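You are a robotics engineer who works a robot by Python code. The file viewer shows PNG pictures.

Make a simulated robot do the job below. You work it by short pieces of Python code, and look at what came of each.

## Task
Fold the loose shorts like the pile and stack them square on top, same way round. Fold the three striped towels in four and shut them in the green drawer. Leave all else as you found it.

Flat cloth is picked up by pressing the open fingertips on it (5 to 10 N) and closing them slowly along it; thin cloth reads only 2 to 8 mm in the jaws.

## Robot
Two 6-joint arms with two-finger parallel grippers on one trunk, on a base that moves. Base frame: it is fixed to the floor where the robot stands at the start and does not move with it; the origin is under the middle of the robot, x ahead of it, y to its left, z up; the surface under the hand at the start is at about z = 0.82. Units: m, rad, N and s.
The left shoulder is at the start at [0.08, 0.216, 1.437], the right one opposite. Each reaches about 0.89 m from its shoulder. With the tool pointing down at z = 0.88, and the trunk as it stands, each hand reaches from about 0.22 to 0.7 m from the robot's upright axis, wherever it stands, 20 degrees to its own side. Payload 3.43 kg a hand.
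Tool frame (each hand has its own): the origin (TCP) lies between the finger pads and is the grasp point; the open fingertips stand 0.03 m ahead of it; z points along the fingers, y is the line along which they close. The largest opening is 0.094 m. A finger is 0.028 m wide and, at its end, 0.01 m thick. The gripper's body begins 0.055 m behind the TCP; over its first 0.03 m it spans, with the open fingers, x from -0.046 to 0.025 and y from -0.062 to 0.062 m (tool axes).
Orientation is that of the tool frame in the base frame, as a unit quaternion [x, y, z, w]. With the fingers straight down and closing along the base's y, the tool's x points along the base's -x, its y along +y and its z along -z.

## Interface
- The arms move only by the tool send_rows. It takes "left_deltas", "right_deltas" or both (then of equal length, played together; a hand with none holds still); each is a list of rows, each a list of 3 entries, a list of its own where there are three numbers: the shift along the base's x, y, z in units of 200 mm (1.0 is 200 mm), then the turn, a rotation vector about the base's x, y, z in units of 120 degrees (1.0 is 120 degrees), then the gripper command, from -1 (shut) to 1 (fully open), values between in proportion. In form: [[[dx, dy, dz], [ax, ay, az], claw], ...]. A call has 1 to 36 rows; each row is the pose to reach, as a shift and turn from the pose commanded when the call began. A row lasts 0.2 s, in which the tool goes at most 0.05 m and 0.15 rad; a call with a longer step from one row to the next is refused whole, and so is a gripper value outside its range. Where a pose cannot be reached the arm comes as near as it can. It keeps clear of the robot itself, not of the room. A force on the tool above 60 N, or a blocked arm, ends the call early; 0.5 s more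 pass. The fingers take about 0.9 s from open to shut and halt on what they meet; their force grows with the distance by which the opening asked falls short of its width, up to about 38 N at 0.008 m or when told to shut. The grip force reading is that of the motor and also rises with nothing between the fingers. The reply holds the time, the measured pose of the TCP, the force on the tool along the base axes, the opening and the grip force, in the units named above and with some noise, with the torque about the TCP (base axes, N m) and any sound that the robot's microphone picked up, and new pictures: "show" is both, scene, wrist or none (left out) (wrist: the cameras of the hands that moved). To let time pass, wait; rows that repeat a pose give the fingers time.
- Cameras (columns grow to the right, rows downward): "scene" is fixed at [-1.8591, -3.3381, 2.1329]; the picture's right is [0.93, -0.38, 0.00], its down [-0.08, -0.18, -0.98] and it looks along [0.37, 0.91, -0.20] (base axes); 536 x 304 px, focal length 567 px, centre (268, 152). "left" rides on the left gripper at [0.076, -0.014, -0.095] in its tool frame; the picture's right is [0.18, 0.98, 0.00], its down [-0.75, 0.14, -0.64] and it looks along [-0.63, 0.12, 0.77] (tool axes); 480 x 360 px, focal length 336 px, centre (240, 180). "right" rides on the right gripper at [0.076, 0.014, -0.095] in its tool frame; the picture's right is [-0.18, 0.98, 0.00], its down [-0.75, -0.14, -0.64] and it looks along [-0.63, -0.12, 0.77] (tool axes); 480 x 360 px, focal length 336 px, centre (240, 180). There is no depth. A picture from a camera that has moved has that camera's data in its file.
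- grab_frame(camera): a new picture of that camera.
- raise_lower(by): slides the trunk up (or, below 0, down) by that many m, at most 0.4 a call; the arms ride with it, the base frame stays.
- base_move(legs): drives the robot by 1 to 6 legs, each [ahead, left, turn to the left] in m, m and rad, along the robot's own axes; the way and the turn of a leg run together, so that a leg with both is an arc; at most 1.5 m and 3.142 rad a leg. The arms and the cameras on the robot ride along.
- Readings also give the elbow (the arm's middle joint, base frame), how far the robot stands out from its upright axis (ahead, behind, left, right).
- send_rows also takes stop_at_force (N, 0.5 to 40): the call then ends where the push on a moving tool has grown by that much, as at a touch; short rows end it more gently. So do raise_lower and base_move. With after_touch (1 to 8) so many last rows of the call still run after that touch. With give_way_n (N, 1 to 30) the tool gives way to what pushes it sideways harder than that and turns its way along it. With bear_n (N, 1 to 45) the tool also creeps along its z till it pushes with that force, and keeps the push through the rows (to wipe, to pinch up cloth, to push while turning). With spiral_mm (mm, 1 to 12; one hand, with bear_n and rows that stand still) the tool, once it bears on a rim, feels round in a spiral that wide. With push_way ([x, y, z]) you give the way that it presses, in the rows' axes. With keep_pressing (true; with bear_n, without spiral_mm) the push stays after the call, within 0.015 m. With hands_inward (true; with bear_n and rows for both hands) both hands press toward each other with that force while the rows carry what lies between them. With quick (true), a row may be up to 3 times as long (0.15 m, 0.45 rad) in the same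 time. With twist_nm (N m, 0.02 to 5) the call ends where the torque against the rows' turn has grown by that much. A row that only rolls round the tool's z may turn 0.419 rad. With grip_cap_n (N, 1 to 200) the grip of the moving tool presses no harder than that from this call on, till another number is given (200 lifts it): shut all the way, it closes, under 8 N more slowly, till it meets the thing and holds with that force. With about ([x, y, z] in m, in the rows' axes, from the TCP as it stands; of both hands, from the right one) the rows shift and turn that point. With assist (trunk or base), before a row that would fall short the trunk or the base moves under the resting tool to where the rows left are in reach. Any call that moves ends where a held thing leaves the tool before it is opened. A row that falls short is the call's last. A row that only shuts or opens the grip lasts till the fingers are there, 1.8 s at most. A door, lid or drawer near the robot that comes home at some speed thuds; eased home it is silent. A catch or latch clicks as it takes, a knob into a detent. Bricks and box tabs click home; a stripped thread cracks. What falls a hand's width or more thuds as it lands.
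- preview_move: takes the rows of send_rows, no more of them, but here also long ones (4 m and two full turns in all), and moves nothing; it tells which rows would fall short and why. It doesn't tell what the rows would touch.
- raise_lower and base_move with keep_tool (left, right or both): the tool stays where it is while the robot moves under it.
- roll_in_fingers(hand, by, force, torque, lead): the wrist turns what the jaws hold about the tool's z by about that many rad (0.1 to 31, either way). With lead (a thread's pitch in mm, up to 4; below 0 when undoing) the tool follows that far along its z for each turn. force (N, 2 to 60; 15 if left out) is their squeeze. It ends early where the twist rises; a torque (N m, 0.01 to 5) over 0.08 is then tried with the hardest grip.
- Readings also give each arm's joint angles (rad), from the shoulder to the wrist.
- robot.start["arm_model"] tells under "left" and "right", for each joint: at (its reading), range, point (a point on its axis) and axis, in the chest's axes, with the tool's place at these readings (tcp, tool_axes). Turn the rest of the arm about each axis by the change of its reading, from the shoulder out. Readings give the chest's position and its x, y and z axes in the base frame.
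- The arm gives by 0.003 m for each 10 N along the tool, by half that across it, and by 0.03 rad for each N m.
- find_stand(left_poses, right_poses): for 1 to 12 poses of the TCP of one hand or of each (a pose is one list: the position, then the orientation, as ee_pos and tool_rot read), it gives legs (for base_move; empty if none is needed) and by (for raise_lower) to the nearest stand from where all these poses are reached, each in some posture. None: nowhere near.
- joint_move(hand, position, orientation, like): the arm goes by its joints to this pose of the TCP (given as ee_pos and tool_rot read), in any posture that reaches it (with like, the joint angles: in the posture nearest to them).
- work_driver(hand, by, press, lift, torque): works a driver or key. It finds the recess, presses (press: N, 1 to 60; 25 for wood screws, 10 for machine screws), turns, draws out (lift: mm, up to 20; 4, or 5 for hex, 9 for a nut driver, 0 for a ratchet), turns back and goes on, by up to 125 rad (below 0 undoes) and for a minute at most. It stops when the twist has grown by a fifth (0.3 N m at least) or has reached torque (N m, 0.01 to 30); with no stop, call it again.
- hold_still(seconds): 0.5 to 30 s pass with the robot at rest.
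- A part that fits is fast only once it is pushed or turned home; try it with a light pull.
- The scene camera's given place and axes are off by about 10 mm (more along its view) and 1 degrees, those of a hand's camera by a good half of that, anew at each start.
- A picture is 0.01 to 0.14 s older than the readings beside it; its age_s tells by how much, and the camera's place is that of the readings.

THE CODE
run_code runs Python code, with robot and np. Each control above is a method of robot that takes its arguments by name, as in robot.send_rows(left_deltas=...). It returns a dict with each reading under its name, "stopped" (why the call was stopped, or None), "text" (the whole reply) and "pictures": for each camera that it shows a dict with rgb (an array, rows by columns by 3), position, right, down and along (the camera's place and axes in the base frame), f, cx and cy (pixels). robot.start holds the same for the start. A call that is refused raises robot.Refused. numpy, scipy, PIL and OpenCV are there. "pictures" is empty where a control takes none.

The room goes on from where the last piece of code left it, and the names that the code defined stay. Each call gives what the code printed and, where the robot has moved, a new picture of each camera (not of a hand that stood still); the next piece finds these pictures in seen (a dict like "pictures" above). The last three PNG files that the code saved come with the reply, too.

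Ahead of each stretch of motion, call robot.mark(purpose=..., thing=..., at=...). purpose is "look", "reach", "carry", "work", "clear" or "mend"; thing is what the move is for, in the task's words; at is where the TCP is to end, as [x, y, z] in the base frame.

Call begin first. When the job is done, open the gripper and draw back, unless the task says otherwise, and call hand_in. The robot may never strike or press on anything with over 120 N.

Request:
begin()

```text
The code runs in /workdir/runs/start0.
clock: 0.0
left_ee_pos: [0.3123, 0.4103, 0.9698]
left_tool_rot: [0.0, 1.0, 0.0, 0.002]
left_force: [0.0, 0.0, 0.0]
left_moment: [0.0, 0.0, 0.0]
left_width: 0.0941
left_grip_force: 0.1
left_joint angles: [0.698, -0.103, 0.0, 2.115, 0.002, -2.011, -0.698]
left_elbow: [0.08, 0.215, 1.073]
right_ee_pos: [0.3895, 0.0011, 0.8666]
right_tool_rot: [-0.001, 1.0, -0.001, 0.0]
right_force: [0.0, 0.0, 0.0]
right_moment: [0.0, 0.0, 0.0]
right_width: 0.0941
right_grip_force: 0.0
right_joint angles: [-0.611, 0.059, 0.0, 1.611, -0.002, -1.67, 0.609]
right_elbow: [0.128, -0.182, 1.077]
trunk travel left (down, up): [-0.768, 0.072]
robot x, y, heading: [-0.0002, -0.0022, 0.001]
stands out: [0.44, 0.33, 0.47, 0.31]
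chest position: [0.0002, 0.0001, 1.4368]
chest axes: [[1.0, 0.0, -0.0001], [0.0, 1.0, -0.0001], [0.0001, 0.0001, 1.0]]
at 0 s; pictures: scene, right, left
```

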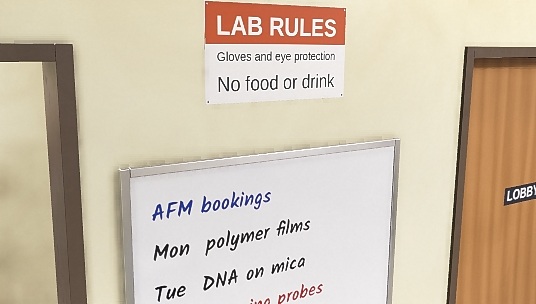

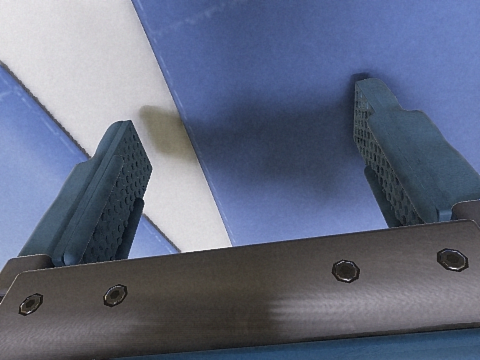

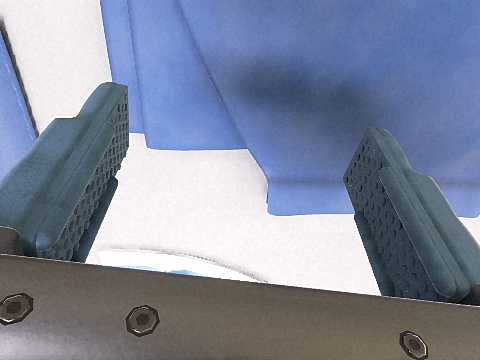

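```python
import json
s=robot.start
for k,v in s.items():
    if k=='pictures':
        for c,p in v.items():
            print(c,{kk:(vv if kk!='rgb' else vv.shape) for kk,vv in p.items()})
    else: print(k,v)
print([m for m in dir(robot) if not m.startswith('_')])
```

```text
stopped None
text clock: 0.0
left_ee_pos: [0.3123, 0.4103, 0.9698]
left_tool_rot: [0.0, 1.0, 0.0, 0.002]
left_force: [0.0, 0.0, 0.0]
left_moment: [0.0, 0.0, 0.0]
left_width: 0.0941
left_grip_force: 0.1
left_joint angles: [0.698, -0.103, 0.0, 2.115, 0.002, -2.011, -0.698]
left_elbow: [0.08, 0.215, 1.073]
right_ee_pos: [0.3895, 0.0011, 0.8666]
right_tool_rot: [-0.001, 1.0, -0.001, 0.0]
right_force: [0.0, 0.0, 0.0]
right_moment: [0.0, 0.0, 0.0]
right_width: 0.0941
right_grip_force: 0.0
right_joint angles: [-0.611, 0.059, 0.0, 1.611, -0.002, -1.67, 0.609]
right_elbow: [0.128, -0.182, 1.077]
trunk travel left (down, up): [-0.768, 0.072]
robot x, y, heading: [-0.0002, -0.0022, 0.001]
stands out: [0.44, 0.33, 0.47, 0.31]
chest position: [0.0002, 0.0001, 1.4368]
chest axes: [[1.0, 0.0, -0.0001], [0.0, 1.0, -0.0001], [0.0001, 0.0001, 1.0]]
clock 0.0
left_ee_pos [0.3123, 0.4103, 0.9698]
left_tool_rot [0.0, 1.0, 0.0, 0.002]
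left_force [0.0, 0.0, 0.0]
left_moment [0.0, 0.0, 0.0]
left_width 0.0941
left_grip_force 0.1
left_joint angles [0.698, -0.103, 0.0, 2.115, 0.002, -2.011, -0.698]
left_elbow [0.08, 0.215, 1.073]
right_ee_pos [0.3895, 0.0011, 0.8666]
right_tool_rot [-0.001, 1.0, -0.001, 0.0]
right_force [0.0, 0.0, 0.0]
right_moment [0.0, 0.0, 0.0]
right_width 0.0941
right_grip_force 0.0
right_joint angles [-0.611, 0.059, 0.0, 1.611, -0.002, -1.67, 0.609]
right_elbow [0.128, -0.182, 1.077]
trunk travel left (down, up) [-0.768, 0.072]
robot x, y, heading [-0.0002, -0.0022, 0.001]
stands out [0.44, 0.33, 0.47, 0.31]
chest position [0.0002, 0.0001, 1.4368]
chest axes [[1.0, 0.0, -0.0001], [0.0, 1.0, -0.0001], [0.0001, 0.0001, 1.0]]
scene {'position': array([-1.8591, -3.3381,  2.1329]), 'right': array([ 0.925, -0.38 ,  0.   ]), 'down': array([-0.0751, -0.1827, -0.9803]), 'along': array([ 0.3725,  0.9068, -0.1976]), 'f': 567.3, 'cx': 268.0, 'cy': 152.0, 'age_s': 0.136, 'rgb': (304, 536, 3)}
right {'position': array([0.3135, 0.0148, 0.962 ]), 'right': array([ 1.814e-01,  9.834e-01, -2.000e-04]), 'down': array([ 0.7541, -0.139 ,  0.6419]), 'along': array([ 0.6312, -0.1167, -0.7668]), 'f': 335.5, 'cx': 240.0, 'cy': 180.0, 'age_s': 0.133, 'rgb': (360, 480, 3)}
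left {'position': array([0.2359, 0.395 , 1.0642]), 'right': array([-0.1842,  0.9829,  0.0011]), 'down': array([0.7514, 0.1401, 0.6447]), 'along': array([ 0.6336,  0.1195, -0.7644]), 'f': 335.5, 'cx': 240.0, 'cy': 180.0, 'age_s': 0.136, 'rgb': (360, 480, 3)}
arm_model {'left': {'at': [0.69883, -0.10297, 0.0, 2.11586, 0.00209, -2.0101, -0.69831], 'range': [[-1.8675, 1.8675], [-1.15192, 2.16421], [0.0, 0.0], [0.03491, 2.56563], [-2.86234, 2.86234], [-2.00713, 2.00713], [-3.00197, 3.00197]], 'point': [[0.0798, 0.2155, 0.1021], [0.0798, 0.2155, 0.0002], [0.0713, 0.2083, -0.1079], [0.0795, 0.2153, -0.3641], [0.1619, 0.2845, -0.3541], [0.3114, 0.4101, -0.2617], [0.3116, 0.4101, -0.3317]], 'axis': [[-0.0001, -0.0001, 1.0], [0.6433, -0.7656, 0.0], [0.0, 0.0, 0.0], [0.6433, -0.7656, 0.0], [-0.692, -0.5815, -0.4279], [0.6426, -0.7662, 0.0019], [-0.0034, -0.0004, 1.0]], 'slides': [False, False, False, False, False, False, False], 'tcp': [0.3121, 0.4102, -0.4667], 'tool_axes': [[-1.0, 0.0004, -0.0034], [0.0004, 1.0, 0.0004], [0.0034, 0.0004, -1.0]]}, 'right': {'at': [-0.61156, 0.05882, 0.0, 1.61094, -0.00105, -1.6708, 0.60929], 'range': [[-1.8675, 1.8675], [-1.15192, 2.16421], [0.0, 0.0], [0.03491, 2.56563], [-2.86234, 2.86234], [-2.00713, 2.00713], [-3.00197, 3.00197]], 'point': [[0.0798, -0.2157, 0.1021], [0.0798, -0.2157, 0.0002], [0.0851, -0.212, -0.1083], [0.1276, -0.1822, -0.3594], [0.2134, -0.1221, -0.3862], [0.3893, 0.0013, -0.3648], [0.3893, 0.0012, -0.4348]], 'axis': [[0.0001, 0.0001, -1.0], [0.5742, -0.8187, 0.0], [0.0, 0.0, 0.0], [0.5742, -0.8187, 0.0], [0.8147, 0.5713, 0.0989], [0.5741, -0.8188, 0.0011], [0.0, -0.0014, -1.0]], 'slides': [False, False, False, False, False, False, False], 'tcp': [0.3893, 0.001, -0.5698], 'tool_axes': [[-1.0, -0.0022, 0.0], [-0.0022, 1.0, -0.0014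], [0.0, -0.0014, -1.0]]}}
['Refused', 'start']
at 0 s; pictures: none, as the robot has not moved
```

```python
import numpy as np, cv2
from scipy.spatial.transform import Rotation as Rot, Slerp
from PIL import Image
ST={'last':robot.start}
CMD={h:{'p':np.array(robot.start[h+'_ee_pos']),'R':Rot.from_quat(robot.start[h+'_tool_rot']),'g':1.0} for h in('left','right')}
PICS=[]
DOWN=Rot.from_quat([0,1,0,0])
def ori(yaw=0,pitch=0,roll=0):
    # yaw about z (deg); pitch>0: fingers lean back toward the camera side (camera looks steeper); roll about the heading
    return Rot.from_euler('z',yaw,degrees=True)*Rot.from_euler('y',pitch,degrees=True)*Rot.from_euler('x',roll,degrees=True)*DOWN
def sync(r,hands=('left','right')):
    for h in hands:
        CMD[h]['p']=np.array(r[h+'_ee_pos']); CMD[h]['R']=Rot.from_quat(r[h+'_tool_rot'])
def brief(r):
    print('t',r['clock'],'stopped',r['stopped'])
    for h in('left','right'):
        if h+'_ee_pos' in r: print(' ',h,r[h+'_ee_pos'],r[h+'_tool_rot'],'F',r[h+'_force'],'w',r[h+'_width'],'gf',r[h+'_grip_force'])
def extra(r):
    for l in r['text'].split('\n'):
        k=l.split(':')[0]
        if not any(k.startswith(x) for x in('left_','right_','clock','chest','stands out','trunk travel','robot x')): print('  >',l)
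def dense(h,wps,n=40):
    P=[CMD[h]['p']];R=[CMD[h]['R']];G=[CMD[h]['g']]
    for w in wps:
        P.append(P[-1] if w[0] is None else np.array(w[0],float))
        R.append(R[-1] if len(w)<2 or w[1] is None else w[1])
        G.append(G[-1] if len(w)<3 or w[2] is None else w[2])
    return P,R,G
def plan(left=None,right=None,v=0.04,w=0.12,gstep=0.5):
    W={h:x for h,x in(('left',left),('right',right)) if x is not None}
    D={h:dense(h,x) for h,x in W.items()}
    nseg=max(len(x) for x in W.values())
    out={h:[] for h in W}
    vs=v if hasattr(v,'__len__') else [v]*nseg
    for i in range(nseg):
        n=1
        for h,(P,R,G) in D.items():
            if i+1<len(P):
                n=max(n,int(np.ceil(np.linalg.norm(P[i+1]-P[i])/vs[i]-1e-6)),int(np.ceil((R[i+1]*R[i].inv()).magnitude()/w-1e-6)),int(np.ceil(abs(G[i+1]-G[i])/gstep-1e-6)))
        for h,(P,R,G) in D.items():
            a=min(i,len(P)-1);b=min(i+1,len(P)-1)
            rv=(R[b]*R[a].inv()).as_rotvec()
            for k in range(1,n+1):
                t=k/n
                out[h].append((P[a]+(P[b]-P[a])*t,Rot.from_rotvec(rv*t)*R[a],G[a]+(G[b]-G[a])*t))
    return out
def torows(h,poses):
    rows=[]
    for p,R,g in poses:
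        rows.append([((p-CMD[h]['p'])/0.2).tolist(),((R*CMD[h]['R'].inv()).as_rotvec()/np.radians(120)).tolist(),float(np.clip(g,-1,1))])
    return rows
def play(poses,show=None,quiet=False,**kw):
    n=len(next(iter(poses.values())))
    i=0
    while i<n:
        j=min(n,i+36)
        a={h+'_deltas':torows(h,ps[i:j]) for h,ps in poses.items()}
        if show and j==n: a['show']=show
        r=robot.send_rows(**a,**kw)
        ST['last']=r
        for h,ps in poses.items():
            CMD[h]['p'],CMD[h]['R'],CMD[h]['g']=ps[j-1][0].copy(),ps[j-1][1],ps[j-1][2]
        if r['stopped'] or 'bear_n' in kw or 'give_way_n' in kw or 'assist' in kw:
            sync(r,poses.keys())
        if r['stopped']: break
        i=j
    if not quiet: brief(r); extra(r)
    return r
def go(left=None,right=None,v=0.04,w=0.12,gstep=0.5,**kw):
    return play(plan(left,right,v,w,gstep),**kw)
def prev(left=None,right=None,v=0.2,w=0.5):
    ps=plan(left,right,v,w,10)
    r=robot.preview_move(**{h+'_deltas':torows(h,p) for h,p in ps.items()})
    print(r['text']); return r
def grab(c,name=None):
    r=robot.grab_frame(camera=c); p=r['pictures'][c]; p['cam']=c; PICS.append(p)
    if name: save(p['rgb'],name)
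    return p
def save(a,name,s=1):
    a=np.asarray(a).astype(np.uint8)
    if s!=1: a=cv2.resize(a,None,fx=s,fy=s,interpolation=cv2.INTER_CUBIC)
    Image.fromarray(a).save(name if name.endswith('.png') else name+'.png')
def ray(p,u,v):
    d=np.array(p['along'])+np.array(p['right'])*(u-p['cx'])/p['f']+np.array(p['down'])*(v-p['cy'])/p['f']
    return d/np.linalg.norm(d)
def onz(p,u,v,z=0.82):
    d=ray(p,u,v); o=np.array(p['position']); return o+d*(z-o[2])/d[2]
def proj(p,X):
    d=np.asarray(X,float)-np.array(p['position']); zz=d@np.array(p['along'])
    return np.stack([p['cx']+p['f']*(d@np.array(p['right']))/zz,p['cy']+p['f']*(d@np.array(p['down']))/zz],-1),zz
r=prev(left=[([0.30,0.38,1.30],ori(10,15))],right=[([0.32,-0.10,1.30],ori(0,15))])
```

```text
left hand would fall short: row 1, 2, 3 (row 1: joint 5 at its end (1 is at the shoulder); short by 0.11 m and 0.122 rad; no clear posture reaches the last pose from here; with assist the robot looks for a place from which the rows are in reach)
right hand would fall short: row 1, 2, 3 (row 1: joint 5 at its end (1 is at the shoulder); short by 0.054 m and 0.035 rad; no clear posture reaches the last pose from here; with assist the robot looks for a place from which the rows are in reach)
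at 0 s; pictures: scene
```

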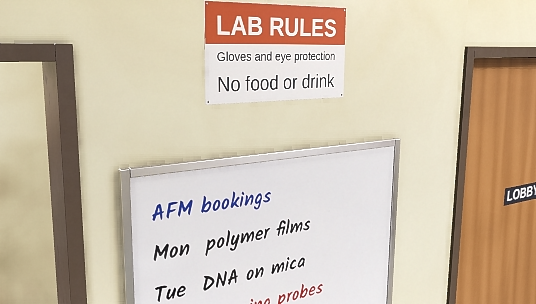

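```python
from scipy.optimize import least_squares
AM=robot.start['arm_model']
IDX=[0,1,3,4,5,6]
def fk(h,q):
    m=AM[h]; Rm=np.eye(3); t=np.zeros(3); pts=[]
    for i in IDX:
        ax=np.array(m['axis'][i]); ax=ax/np.linalg.norm(ax); pt=np.array(m['point'][i])
        pts.append(Rm@pt+t)
        Ri=Rot.from_rotvec(ax*(q[i]-m['at'][i])).as_matrix()
        t=Rm@(pt-Ri@pt)+t; Rm=Rm@Ri
    return Rm@np.array(m['tcp'])+t, Rm@np.array(m['tool_axes']).T, pts
def chest(r=None):
    r=r or ST['last']
    return np.array(r['chest position']),np.array(r['chest axes']).T
def ik(h,p,R,q0=None,ch=None):
    c,A=ch if ch is not None else chest()
    pc=A.T@(np.array(p)-c); Rc=A.T@R.as_matrix()
    q0=np.array(ST['last'][h+'_joint angles'] if q0 is None else q0,float)
    lo=np.array([AM[h]['range'][i][0] for i in IDX]); hi=np.array([AM[h]['range'][i][1] for i in IDX])
    def f(x):
        q=np.zeros(7); q[IDX]=x; a,b,_=fk(h,q)
        return np.r_[a-pc,0.3*Rot.from_matrix(b@Rc.T).as_rotvec()]
    s=least_squares(f,np.clip(q0[IDX],lo+1e-4,hi-1e-4),bounds=(lo,hi),xtol=1e-6,ftol=1e-8,max_nfev=60)
    q=np.zeros(7); q[IDX]=s.x
    return q,np.linalg.norm(s.fun),min((s.x-lo).min(),(hi-s.x).min())
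for pitch in (-20,-10,0,15,25):
    print('pitch',pitch)
    for z in (0.85,0.95,1.05,1.15,1.25,1.35):
        line=''
        for x in np.arange(0.2,0.91,0.05):
            q,e,m=ik('right',[x,-0.216,z],ori(0,pitch),q0=[0,0.3,0,1.5,0,-1.7,0])
            line+=' %.2f'%x if e<0.003 else '   . '
        print(z,line)
```

```text
pitch -20
0.85  0.20 0.25 0.30 0.35 0.40 0.45 0.50 0.55 0.60 0.65 0.70   .    .    .    . 
0.95  0.20 0.25 0.30 0.35 0.40 0.45 0.50 0.55 0.60 0.65 0.70 0.75   .    .    . 
1.05    .    .    .  0.35 0.40 0.45 0.50 0.55 0.60 0.65 0.70 0.75 0.80   .    . 
1.15    .    .    .    .    .    .    .    .    .  0.65 0.70 0.75 0.80   .    . 
1.25    .    .    .    .    .    .    .    .    .    .    .  0.75 0.80   .    . 
1.35    .    .    .    .    .    .    .    .    .    .    .  0.75 0.80   .    . 
pitch -10
0.85  0.20 0.25 0.30 0.35 0.40 0.45 0.50 0.55 0.60 0.65   .    .    .    .    . 
0.95  0.20 0.25 0.30 0.35 0.40 0.45 0.50 0.55 0.60 0.65 0.70   .    .    .    . 
1.05    .    .    .    .    .    .    .  0.55 0.60 0.65 0.70 0.75   .    .    . 
1.15    .    .    .    .    .    .    .    .    .    .  0.70 0.75   .    .    . 
1.25    .    .    .    .    .    .    .    .    .    .    .  0.75 0.80   .    . 
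1.35    .    .    .    .    .    .    .    .    .    .    .    .    .    .    . 
pitch 0
0.85  0.20 0.25 0.30 0.35 0.40 0.45 0.50 0.55 0.60 0.65   .    .    .    .    . 
0.95  0.20 0.25 0.30 0.35 0.40 0.45 0.50 0.55 0.60 0.65 0.70   .    .    .    . 
1.05    .    .    .    .    .    .    .    .    .  0.65 0.70   .    .    .    . 
1.15    .    .    .    .    .    .    .    .    .    .  0.70 0.75   .    .    . 
1.25    .    .    .    .    .    .    .    .    .    .    .  0.75   .    .    . 
1.35    .    .    .    .    .    .    .    .    .    .    .  0.75   .    .    . 
pitch 15
0.85  0.20 0.25 0.30 0.35 0.40 0.45 0.50 0.55   .    .    .    .    .    .    . 
0.95    .    .    .    .    .    .    .  0.55 0.60 0.65   .    .    .    .    . 
1.05    .    .    .    .    .    .    .    .    .  0.65   .    .    .    .    . 
1.15    .    .    .    .    .    .    .    .    .    .  0.70   .    .    .    . 
1.25    .    .    .    .    .    .    .    .    .    .    .    .    .    .    . 
1.35    .    .    .    .    .    .    .    .    .    .  0.70   .    .    .    . 
pitch 25
0.85  0.20 0.25 0.30 0.35 0.40 0.45 0.50 0.55   .    .    .    .    .    .    . 
0.95    .    .    .    .    .    .    .    .  0.60   .    .    .    .    .    . 
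1.05    .    .    .    .    .    .    .    .    .  0.65   .    .    .    .    . 
1.15    .    .    .    .    .    .    .    .    .    .    .    .    .    .    . 
1.25    .    .    .    .    .    .    .    .    .    .    .    .    .    .    . 
1.35    .    .    .    .    .    .    .    .    .    .    .    .    .    .    .
at 0 s; pictures: none, as the robot has not moved
```

```python
def chk(h,wps,v=0.04,w=0.12,verbose=True):
    ps=plan(**{h:wps},v=v,w=w)[h]; q=np.array(ST['last'][h+'_joint angles']); worst=0; mm=9; jump=0
    for p,R,g in ps:
        q2,e,m=ik(h,p,R,q); jump=max(jump,np.abs(q2-q).max()); q=q2; worst=max(worst,e); mm=min(mm,m)
    if verbose: print(h,'rows',len(ps),'worst err %.4f margin %.3f jump %.2f'%(worst,mm,jump),'q',np.round(q,2))
    return worst,mm,q
L=[([0.33,0.40,1.10],ori(10,-32))]; Rr=[([0.36,-0.12,1.10],ori(-10,-30))]
chk('left',L); chk('right',Rr)
r=prev(left=L,right=Rr,v=0.05,w=0.12)
```

```text
left rows 5 worst err 0.0000 margin 0.007 jump 0.10 q [ 0.86 -0.19  0.    2.55  0.36 -1.89 -0.49]
right rows 7 worst err 0.0022 margin 0.000 jump 0.18 q [-0.57 -0.19  0.    2.57 -0.37 -1.95  0.53]
right hand would fall short: row 6 (row 6: joint 3 at its end (1 is at the shoulder); short by 0.005 m and 0.017 rad; the last pose is in reach with the trunk moved by 0.05 m; with assist the robot looks for a place from which the rows are in reach)
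at 0 s; pictures: scene
```

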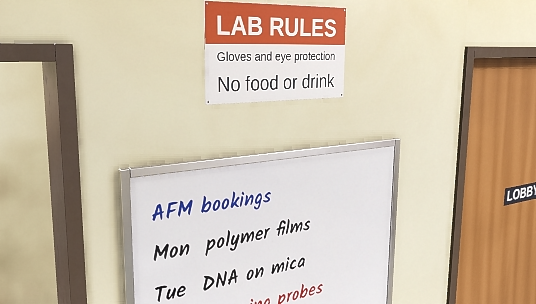

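```python
L=[([0.35,0.40,1.10],ori(15,-28))]; Rr=[([0.40,-0.10,1.10],ori(-12,-28))]
chk('left',L); chk('right',Rr)
robot.mark(purpose='look',thing='the table with the shorts, towels and drawer',at=[0.40,-0.10,1.10])
r=go(left=L,right=Rr)
```

```text
left rows 5 worst err 0.0004 margin 0.000 jump 0.09 q [ 0.73 -0.11  0.    2.51  0.23 -1.94 -0.34]
right rows 7 worst err 0.0000 margin 0.009 jump 0.15 q [-0.54 -0.05  0.    2.44 -0.36 -2.    0.53]
t 1.9 stopped None
  left [0.35, 0.3995, 1.1002] [-0.126, 0.962, 0.031, 0.24] F [0.3, 1.6, 2.2] w 0.0941 gf 0.0
  right [0.3999, -0.1009, 1.1005] [0.101, 0.965, -0.025, 0.241] F [-2.4, 0.3, -0.7] w 0.0941 gf 0.2
  > left joints allow a turn about the tool's z of: [2.618, -3.316]
  > right joints allow a turn about the tool's z of: [2.443, -3.491]
at 2 s; pictures: scene, right, left
```

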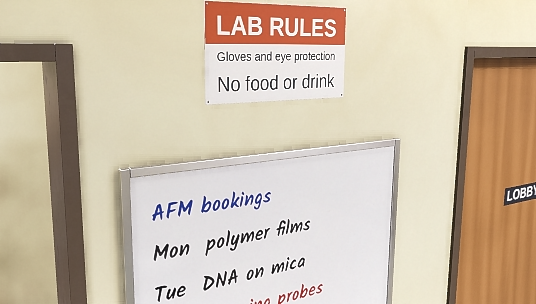

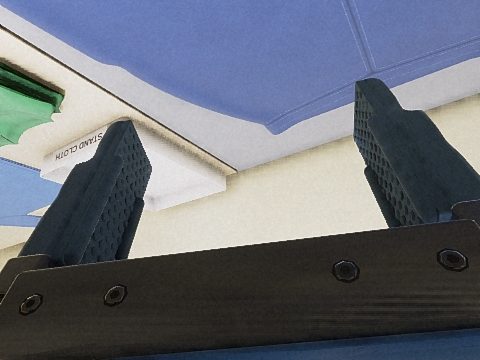

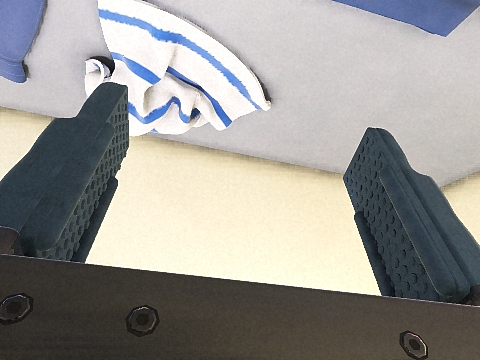

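```python
def keep(names=('left','right')):
    out=[]
    for c in names:
        if c in seen:
            p=dict(seen[c]); p['cam']=c; PICS.append(p); out.append(len(PICS)-1)
    return out
for c in('left','right'):
    p=dict(robot.start['pictures'][c]); p['cam']=c; PICS.append(p)
print(keep())
MASK={}
def mk(polys):
    m=np.full((360,480),255,np.uint8)
    for pl in polys: cv2.fillPoly(m,[np.array(pl,np.int32)],0)
    return m
MASK['right']=mk([[(0,360),(0,258),(14,252),(70,165),(88,155),(108,120),(134,116),(156,168),(144,215),(133,255),(385,224),(360,175),(350,135),(351,76),(382,73),(404,106),(425,108),(480,170),(480,360)]])
MASK['left']=mk([[(0,360),(0,175),(50,116),(76,112),(100,78),(131,80),(133,145),(121,190),(88,260),(376,292),(350,220),(339,176),(366,123),(390,125),(418,168),(436,174),(480,235),(480,360)]])
def ortho(pics,xr,yr,res=0.002,z=0.82,grid=0.1,name=None,mask=True,marks=None):
    # up = +x, left = +y
    xs=np.arange(xr[1],xr[0],-res); ys=np.arange(yr[1],yr[0],-res)
    X,Y=np.meshgrid(xs,ys,indexing='ij'); P=np.stack([X,Y,np.full_like(X,z)],-1)
    out=np.zeros(X.shape+(3,),np.uint8); best=np.zeros(X.shape)
    for p in pics:
        if isinstance(p,(int,np.integer)): p=PICS[p]
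        uv,zz=proj(p,P); u=uv[...,0].astype(np.float32); v=uv[...,1].astype(np.float32)
        im=cv2.remap(np.asarray(p['rgb']),u,v,cv2.INTER_CUBIC)
        m=cv2.remap(MASK[p['cam']] if mask else np.full((360,480),255,np.uint8),u,v,cv2.INTER_NEAREST)>0
        d=P-np.array(p['position']); dist=np.linalg.norm(d,axis=-1)
        sc=np.abs(d[...,2])/dist**3*(m&(zz>0.02))
        k=sc>best; out[k]=im[k]; best[k]=sc[k]
    raw=out.copy()
    if grid:
        ov=out.copy()
        for x in np.arange(np.ceil(xr[0]/grid)*grid,xr[1],grid):
            r_=int(round((xr[1]-x)/res)); cv2.line(ov,(0,r_),(out.shape[1],r_),(255,0,0),1)
        for y in np.arange(np.ceil(yr[0]/grid)*grid,yr[1],grid):
            c_=int(round((yr[1]-y)/res)); cv2.line(ov,(c_,0),(c_,out.shape[0]),(255,0,0),1)
        out=cv2.addWeighted(ov,0.3,out,0.7,0)
        for x in np.arange(np.ceil(xr[0]/grid)*grid,xr[1],grid):
            r_=int(round((xr[1]-x)/res)); cv2.putText(out,'%.2f'%x,(2,r_-2),0,0.4,(255,60,0),1)
        for y in np.arange(np.ceil(yr[0]/grid)*grid,yr[1],grid):
            c_=int(round((yr[1]-y)/res)); cv2.putText(out,'%.2f'%y,(c_+2,11),0,0.4,(255,60,0),1)
    for m_ in (marks or []):
        cv2.drawMarker(out,(int(round((yr[1]-m_[1])/res)),int(round((xr[1]-m_[0])/res))),(255,0,255),cv2.MARKER_CROSS,10,1)
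    if name: save(out,name)
    return raw
ortho([0,1,2,3],(0.1,1.4),(-0.9,1.2),name='o1');
def up(p,name,s=2):
    if isinstance(p,(int,np.integer)): p=PICS[p]
    save(np.asarray(p['rgb'])[::-1,::-1],name,s)
up(3,'r')
```

```text
[2, 3]
at 2 s; pictures: o1.png, r.png
```

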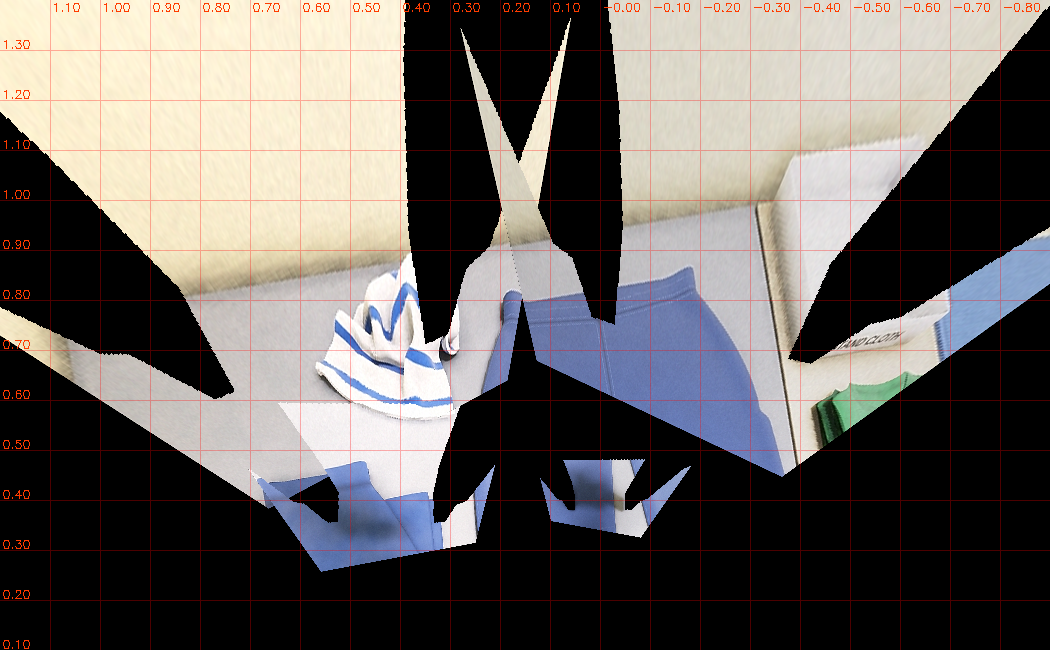

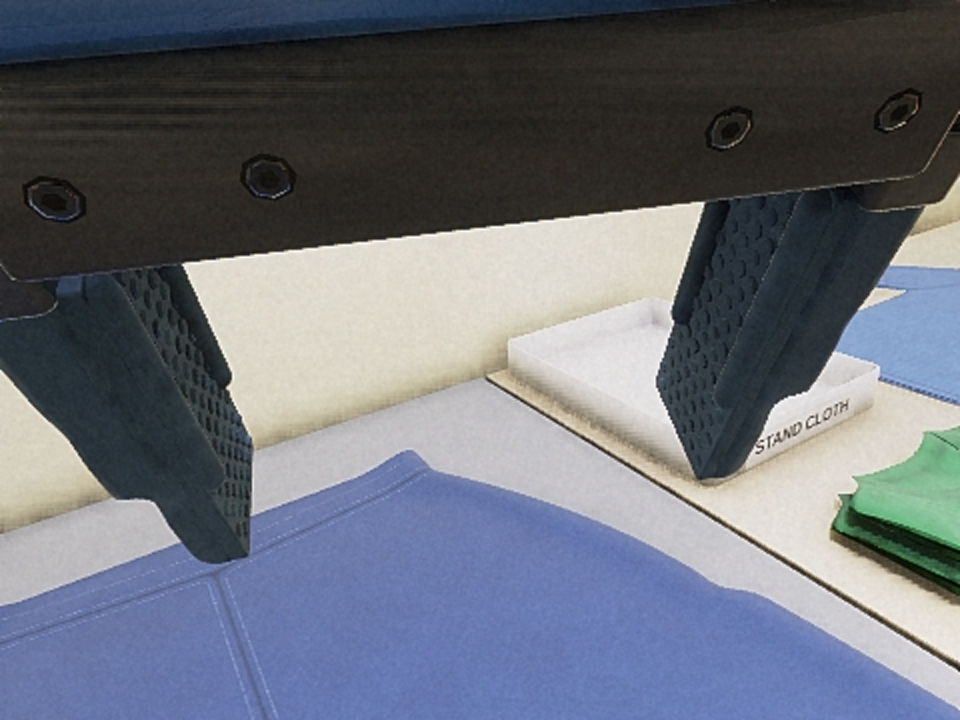

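```python
L=[([0.24,0.58,1.12],ori(70,-30))]; Rr=[([0.33,-0.50,1.12],ori(-62,-30))]
Rr=[([0.45,-0.30,1.11],ori(-37,-29))]+Rr
L=[([0.31,0.50,1.11],ori(42,-29))]+L
chk('left',L); chk('right',Rr)
robot.mark(purpose='look',thing='the green drawer and the striped towels',at=[0.24,0.58,1.12])
r=go(left=L,right=Rr)
a=grab('left');b=grab('right'); up(a,'l'); up(b,'r')
ortho(range(len(PICS)),(-0.6,1.3),(-1.9,1.9),res=0.003,grid=0.2,name='o1');
```

```text
left rows 9 worst err 0.0000 margin 0.065 jump 0.06 q [ 1.13  0.07  0.    2.37 -0.05 -1.92  0.06]
right rows 12 worst err 0.0000 margin 0.013 jump 0.12 q [ 0.76  0.03  0.    2.42 -0.17 -1.95  0.22]
t 5.0 stopped None
  left [0.2399, 0.5795, 1.1198] [-0.554, 0.791, 0.148, 0.213] F [0.7, 1.6, 2.1] w 0.0941 gf 0.0
  right [0.3304, -0.5, 1.1199] [0.495, 0.829, -0.133, 0.222] F [-1.5, -2.3, 0.7] w 0.0941 gf 0.1
  > left joints allow a turn about the tool's z of: [2.967, -2.793]
  > right joints allow a turn about the tool's z of: [2.793, -3.142]
at 5 s; pictures: scene, right, left, l.png, r.png, o1.png
```

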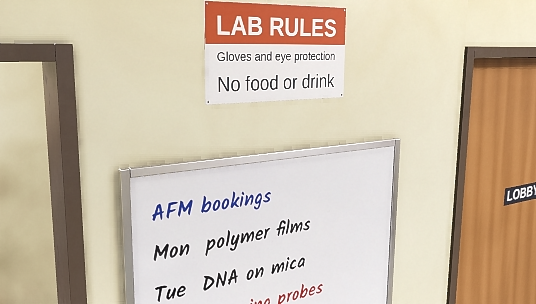

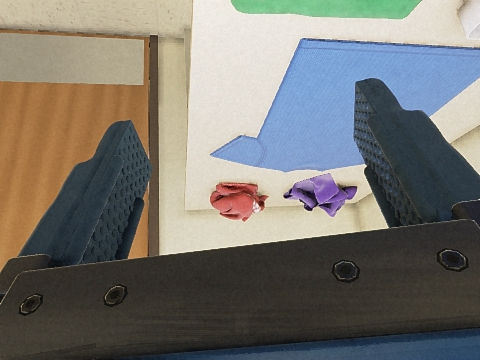

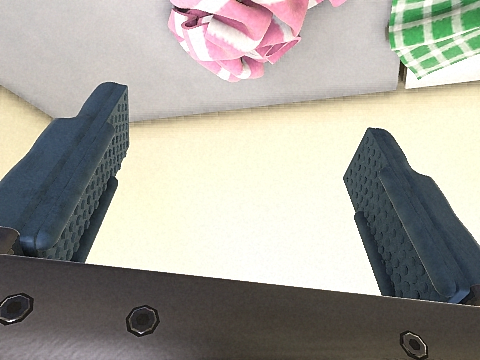

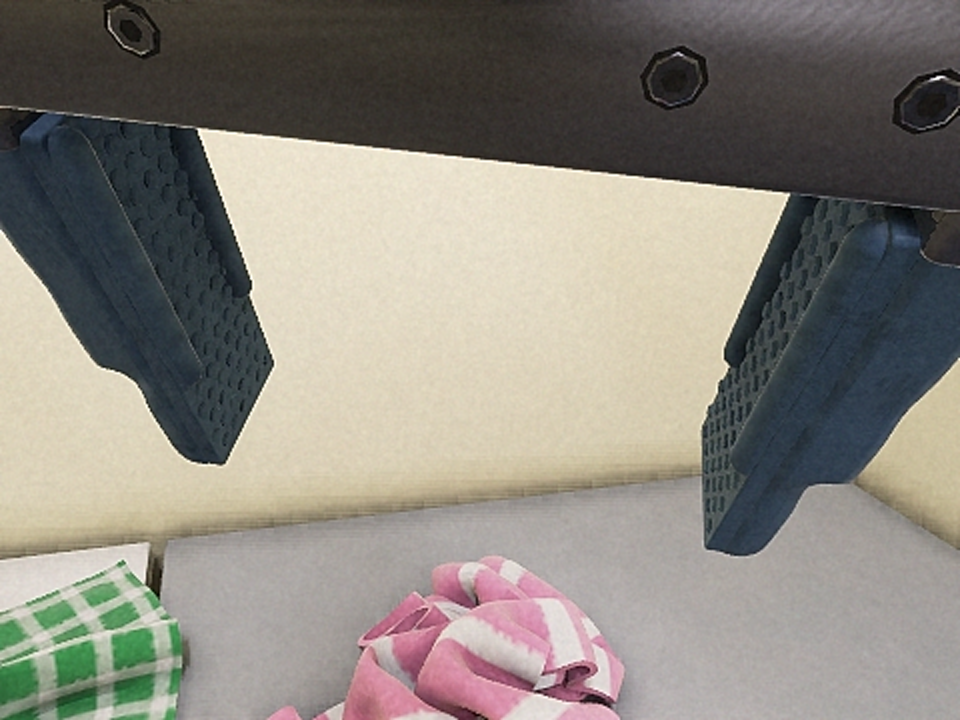

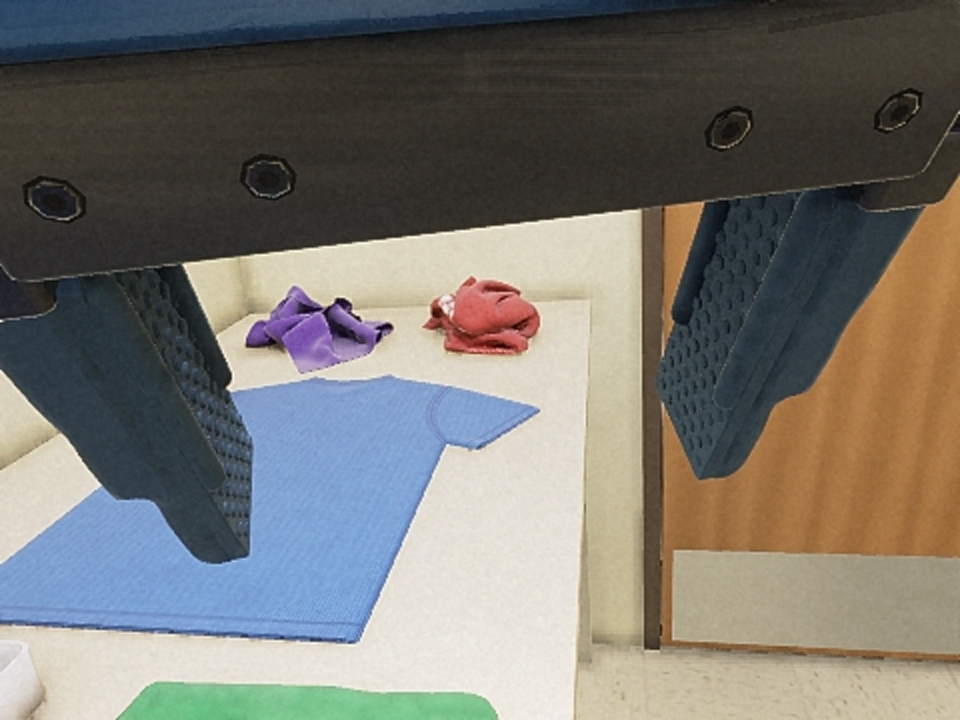

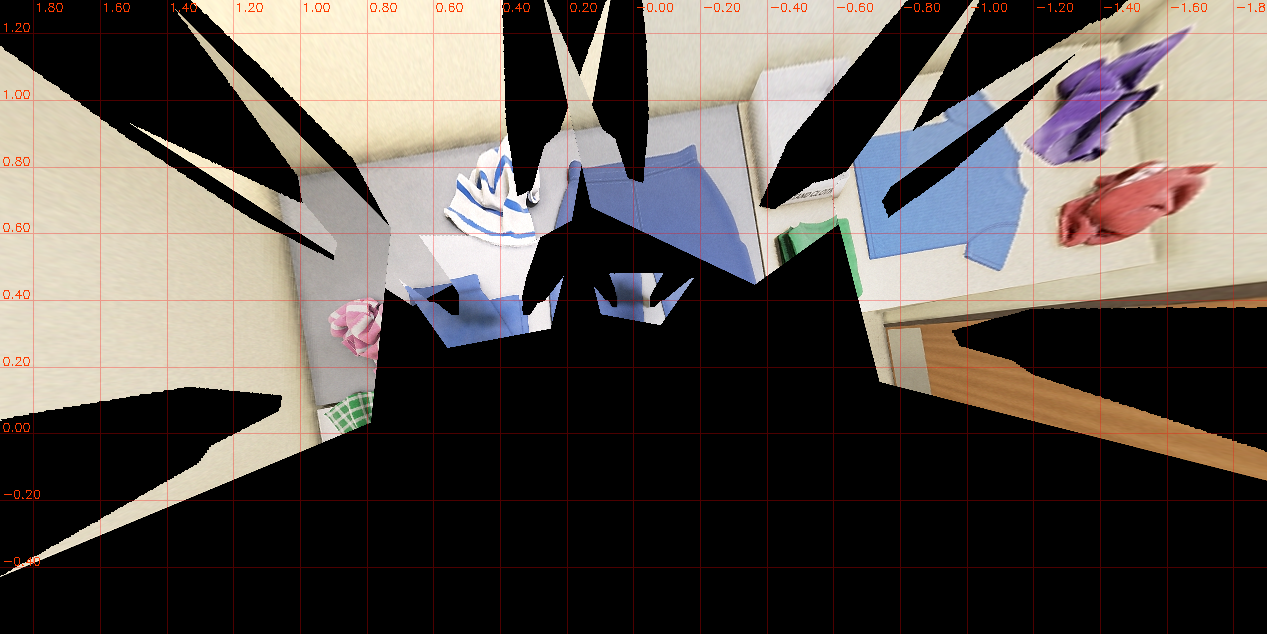

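```python
CAMT={'left':(np.array([0.076,-0.014,-0.095]),None),'right':(np.array([0.076,0.014,-0.095]),None)}
for c in('left','right'):
    p=robot.start['pictures'][c]; R0=Rot.from_quat(robot.start[c+'_tool_rot']).as_matrix(); t0=np.array(robot.start[c+'_ee_pos'])
    CAMT[c]=(R0.T@(np.array(p['position'])-t0),R0.T@np.array([p['right'],p['down'],p['along']]).T)
def camof(h,p,Rm):
    t,A=CAMT[h]; B=Rm@A
    return {'position':p+Rm@t,'right':B[:,0],'down':B[:,1],'along':B[:,2],'f':335.5,'cx':240.,'cy':180.,'cam':h}
def fkw(h,q,ch=None):
    c,A=ch if ch is not None else chest(); p,Rm,pts=fk(h,q)
    return c+A@p,A@Rm,[c+A@x for x in pts]
def vis(h,cam,T):
    uv,zz=proj(cam,T); u=np.round(uv[:,0]).astype(int); v=np.round(uv[:,1]).astype(int)
    ok=(zz>0.05)&(u>2)&(u<477)&(v>2)&(v<357)
    ok[ok]=MASK[h][v[ok],u[ok]]>0
    return ok
TH=np.radians(9.06); EU=np.array([np.cos(TH),np.sin(TH),0]); EV=np.array([-np.sin(TH),np.cos(TH),0])
def W(u,v,z=0.82): return EU*u+EV*v+np.array([0,0,z])
def UV(p): p=np.asarray(p,float); return np.array([p[...,:2]@EU[:2],p[...,:2]@EV[:2]]).T
print(UV([0.78,1.07]),UV([1.0,-0.31]),UV([0.09,0.95]),UV([0.37,-0.68]))
def viewsearch(h,T,n=20000,wq=0.03,wd=0.3,seed=0,zmin=1.0,umax=0.80,vmax=0.80,top=3,ch=None,q0=None):
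    rng=np.random.default_rng(seed); q0=np.array(ST['last'][h+'_joint angles'] if q0 is None else q0)
    lo=np.array([r_[0] for r_ in AM[h]['range']])+0.06; hi=np.array([r_[1] for r_ in AM[h]['range']])-0.06; lo[2]=hi[2]=0
    lo[4]=-1.5;hi[4]=1.5; hi[5]=0; lo[3]=0.25
    def score(q):
        p,Rm,pts=fkw(h,q,ch); uv=UV(p)
        if p[2]<zmin or uv[0]>umax or uv[1]>vmax or UV(pts[4])[0]>umax or UV(pts[4])[1]>vmax: return -9
        cam=camof(h,p,Rm); ok=vis(h,cam,T); d=T-cam['position']; di=np.linalg.norm(d,axis=1)
        return ok.mean()-wq*np.abs(q-q0).sum()-wd*np.mean(np.sqrt(di**3/np.maximum(np.abs(d[:,2]),0.01)))
    Q=rng.uniform(lo,hi,(n//4,7)); S=np.array([score(q) for q in Q]); res=[]
    for i in np.argsort(-S)[:12]:
        q,s=Q[i],S[i]
        for k in range(n//24):
            q2=np.clip(q+rng.normal(0,0.15*(1-k/(n//24))+0.01,7),lo,hi); s2=score(q2)
            if s2>s: q,s=q2,s2
        res.append((s,q))
    res.sort(key=lambda a:-a[0])
    for s,q in res[:top]:
        p,Rm,_=fkw(h,q,ch); cam=camof(h,p,Rm)
        print('%.2f cover %.2f'%(s,vis(h,cam,T).mean()),'q',np.round(q,2),'tcp',np.round(p,2),'cam',np.round(cam['position'],2),'along',np.round(cam['along'],2))
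    return [q for s,q in res]
def area(u0,u1,v0,v1,z=0.82,n=9):
    return np.array([W(u,v,z) for u in np.linspace(u0,u1,n) for v in np.linspace(v0,v1,n)])
import time; t=time.time()
qs=viewsearch('right',area(0.25,0.85,-0.42,0.25),n=8000,top=6); print(time.time()-t)
```

```text
[0.9387602  0.93382509] [ 0.93870869 -0.46360112] [0.23847241 0.9239756 ] [ 0.25830517 -0.72977972]
0.36 cover 0.78 q [ 1.06  0.08  0.    1.57  1.44 -1.93  1.64] tcp [ 0.4  -0.4   1.04] cam [ 0.36 -0.47  1.12] along [ 0.32  0.6  -0.73]
0.35 cover 0.91 q [ 0.19  1.97  0.    0.28  0.52 -1.95  2.91] tcp [ 0.72 -0.24  1.6 ] cam [ 0.77 -0.28  1.71] along [-0.37  0.28 -0.89]
0.33 cover 0.70 q [ 0.82  0.2   0.    2.46  1.31 -1.95  2.54] tcp [ 0.42 -0.31  1.27] cam [ 0.38 -0.35  1.38] along [ 0.27  0.31 -0.91]
0.32 cover 0.74 q [ 0.96 -0.39  0.    2.43  0.62 -1.9  -1.98] tcp [ 0.29 -0.32  1.03] cam [ 0.22 -0.41  1.07] along [ 0.59  0.73 -0.34]
0.30 cover 0.77 q [ 1.27 -0.63  0.    2.51  0.59 -1.95 -2.02] tcp [ 0.21 -0.29  1.01] cam [ 0.12 -0.36  1.05] along [ 0.73  0.6  -0.32]
0.28 cover 0.73 q [ 0.87  0.46  0.    1.76  1.47 -1.95  2.74] tcp [ 0.5  -0.42  1.23] cam [ 0.5  -0.51  1.31] along [-0.02  0.74 -0.67]
0.9982850551605225
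at 5 s; pictures: none, as the robot has not moved
```

```python
def jposes(h,qs,n=None,g=None,v=0.04,w=0.125):
    q0=np.array(ST['last'][h+'_joint angles']); Q=[q0]+[np.array(q,float) for q in qs]
    fine=[]
    for a,b in zip(Q[:-1],Q[1:]):
        for t in np.linspace(0,1,60,endpoint=False): fine.append(a+(b-a)*t)
    fine.append(Q[-1]); F=[fkw(h,q) for q in fine]
    off=CMD[h]['p']-F[0][0]
    cost=np.r_[0,np.cumsum([max(np.linalg.norm(b[0]-a[0])/v,Rot.from_matrix(b[1]@a[1].T).magnitude()/w) for a,b in zip(F[:-1],F[1:])])]
    need=int(np.ceil(cost[-1]))
    if n==0: return need
    n=n or need; fine=np.array(fine); out=[]
    g0=CMD[h]['g']; g=g0 if g is None else g
    for k in range(1,n+1):
        c=cost[-1]*k/n; q=np.array([np.interp(c,cost,fine[:,j]) for j in range(7)]); p,Rm,_=fkw(h,q)
        out.append((p+off*(1-k/n),Rot.from_matrix(Rm),g0+(g-g0)*k/n))
    return out
def jplan(left=None,right=None,gl=None,gr=None,**k):
    Wd={h:x for h,x in(('left',left),('right',right)) if x is not None}
    n=max(jposes(h,x,0,**k) for h,x in Wd.items())
    return {h:jposes(h,x,n,g=(gl if h=='left' else gr),**k) for h,x in Wd.items()}
def prevp(ps):
    n=len(next(iter(ps.values()))); idx=np.unique(np.linspace(0,n-1,min(n,36)).round().astype(int))
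    r=robot.preview_move(**{h+'_deltas':torows(h,[p[i] for i in idx]) for h,p in ps.items()}); print(r['text'])
ps=jplan(left=[[1.78,0.0,0,2.35,0.0,-1.95,-0.35]],right=[[0.78,0.25,0,2.46,1.31,-1.93,2.54]])
for h in ps: print(h,len(ps[h]),[np.round(p[0],2).tolist() for p in ps[h][::4]])
prevp(ps)
robot.mark(purpose='look',thing='the loose shorts and the green drawer',at=ps['right'][-1][0].tolist())
r=play(ps)
a=grab('left');b=grab('right'); up(a,'l'); up(b,'r')
ortho(range(len(PICS)),(-0.8,1.1),(-0.8,1.3),res=0.002,grid=0.1,name='o1');
```

```text
left 18 [[0.23, 0.58, 1.12], [0.17, 0.59, 1.11], [0.12, 0.6, 1.1], [0.07, 0.59, 1.09], [0.02, 0.58, 1.08]]
right 18 [[0.34, -0.49, 1.12], [0.39, -0.46, 1.15], [0.43, -0.41, 1.18], [0.44, -0.36, 1.22], [0.43, -0.31, 1.27]]
every row is in reach
t 9.0 stopped None
  left [0.0029, 0.5759, 1.0829] [-0.642, 0.741, 0.173, 0.096] F [0.5, 2.6, 2.1] w 0.0941 gf 0.0
  right [0.428, -0.3001, 1.2817] [0.768, 0.347, 0.516, -0.151] F [-1.6, -0.9, 0.7] w 0.0941 gf 0.0
  > left joints allow a turn about the tool's z of: [2.618, -3.316]
  > right joints allow a turn about the tool's z of: [0.349, -5.411]
at 9 s; pictures: scene, right, left, l.png, r.png, o1.png
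```

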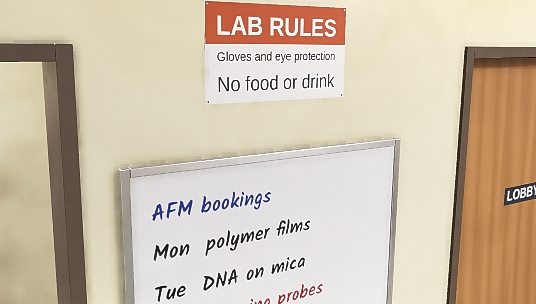

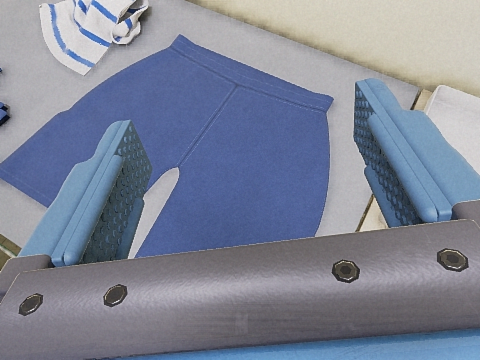

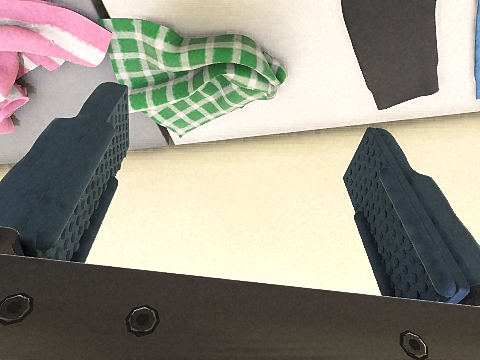

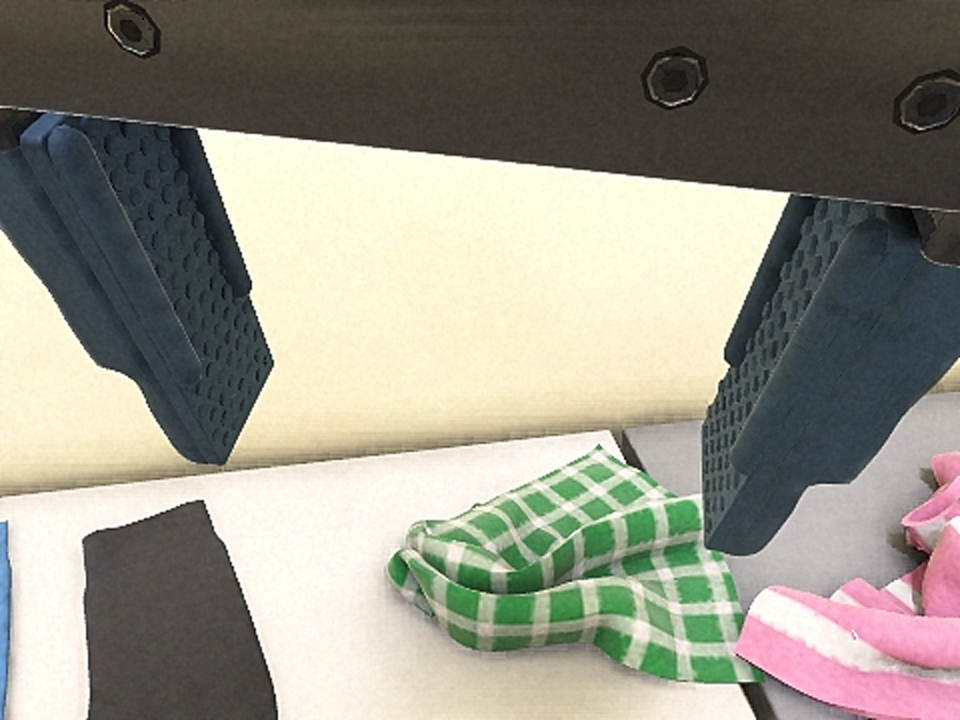

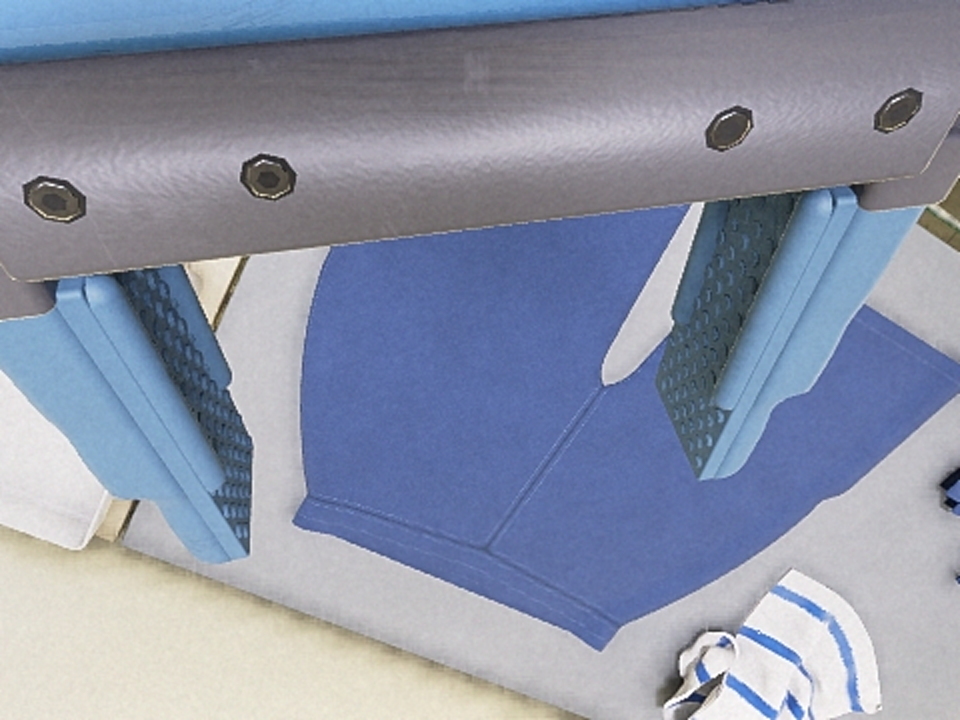

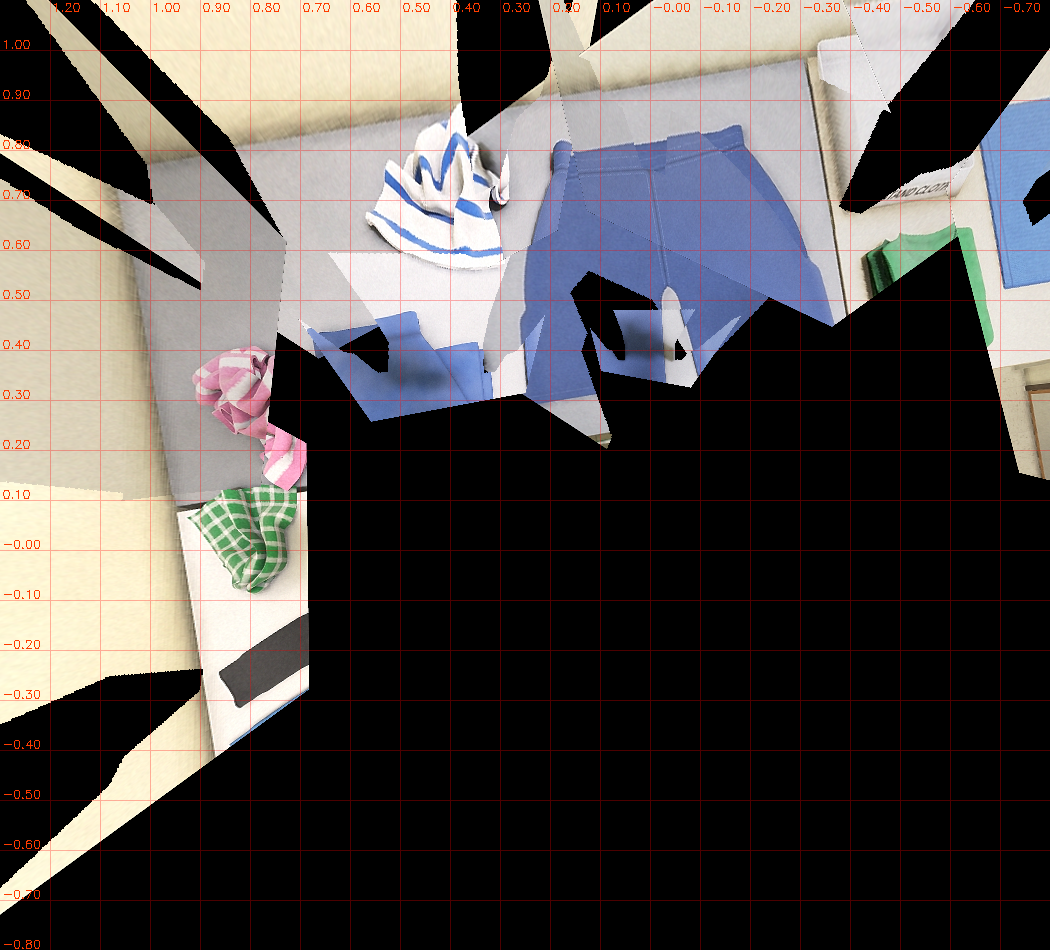

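```python
qsL=viewsearch('left',area(0.24,0.66,0.18,0.72),n=12000,top=6,wq=0.02,wd=0.6,vmax=0.72,umax=0.7)
T=np.array([[x,y,z] for x in np.linspace(-2.5,-0.7,6) for y in np.linspace(-1.2,0.6,6) for z in (0.3,0.8)])
qsR=viewsearch('right',T,n=12000,top=6,wq=0.04,wd=0.0)
```

```text
0.32 cover 0.89 q [-0.41 -0.36  0.    2.49 -0.37 -1.95  1.7 ] tcp [0.31 0.19 1.03] cam [0.3  0.09 1.1 ] along [ 0.14  0.81 -0.57]
0.32 cover 0.89 q [-0.32  0.2   0.    2.05 -0.96 -1.94  2.89] tcp [0.5  0.24 1.13] cam [0.54 0.17 1.22] along [-0.36  0.57 -0.74]
0.31 cover 0.84 q [-0.1   0.27  0.    2.06 -0.78 -1.95  2.69] tcp [0.52 0.3  1.14] cam [0.57 0.24 1.23] along [-0.41  0.51 -0.76]
0.30 cover 0.79 q [-0.02 -0.33  0.    2.51 -0.23 -1.94  1.45] tcp [0.32 0.25 1.04] cam [0.32 0.16 1.11] along [ 0.06  0.78 -0.62]
0.29 cover 0.75 q [ 1.76 -0.2   0.    2.46  0.46 -1.95 -2.36] tcp [0.11 0.51 1.07] cam [0.02 0.53 1.14] along [ 0.77 -0.16 -0.62]
0.28 cover 0.83 q [-0.89 -0.69  0.    2.51 -1.2  -1.76 -2.66] tcp [0.29 0.26 1.09] cam [0.28 0.18 1.19] along [ 0.07  0.66 -0.75]
0.66 cover 0.85 q [ 0.8   0.95  0.    0.48 -0.67 -1.95  2.59] tcp [ 0.37 -0.68  1.04] cam [ 0.48 -0.71  1.05] along [-0.95  0.28 -0.12]
0.62 cover 0.78 q [ 1.11  0.25  0.    1.6  -0.9  -1.95  2.1 ] tcp [ 0.13 -0.64  1.01] cam [ 0.24 -0.67  1.03] along [-0.95  0.26 -0.15]
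0.61 cover 0.81 q [ 1.08  0.73  0.    0.85 -0.89 -1.88  2.38] tcp [ 0.2  -0.75  1.04] cam [ 0.31 -0.79  1.05] along [-0.93  0.34 -0.1 ]
0.60 cover 0.79 q [ 0.68  1.01  0.    0.31 -0.37 -1.91  2.53] tcp [ 0.44 -0.59  1.01] cam [ 0.55 -0.62  1.03] along [-0.96  0.21 -0.19]
0.59 cover 0.76 q [ 1.15  0.54  0.    1.17 -0.84 -1.94  2.38] tcp [ 0.15 -0.71  1.02] cam [ 0.26 -0.77  1.04] along [-0.88  0.43 -0.19]
0.53 cover 0.69 q [ 1.28  0.55  0.    2.09 -1.48 -1.72  2.52] tcp [ 0.   -0.66  1.37] cam [ 0.1  -0.7   1.43] along [-0.81  0.29 -0.5 ]
at 9 s; pictures: none, as the robot has not moved
```

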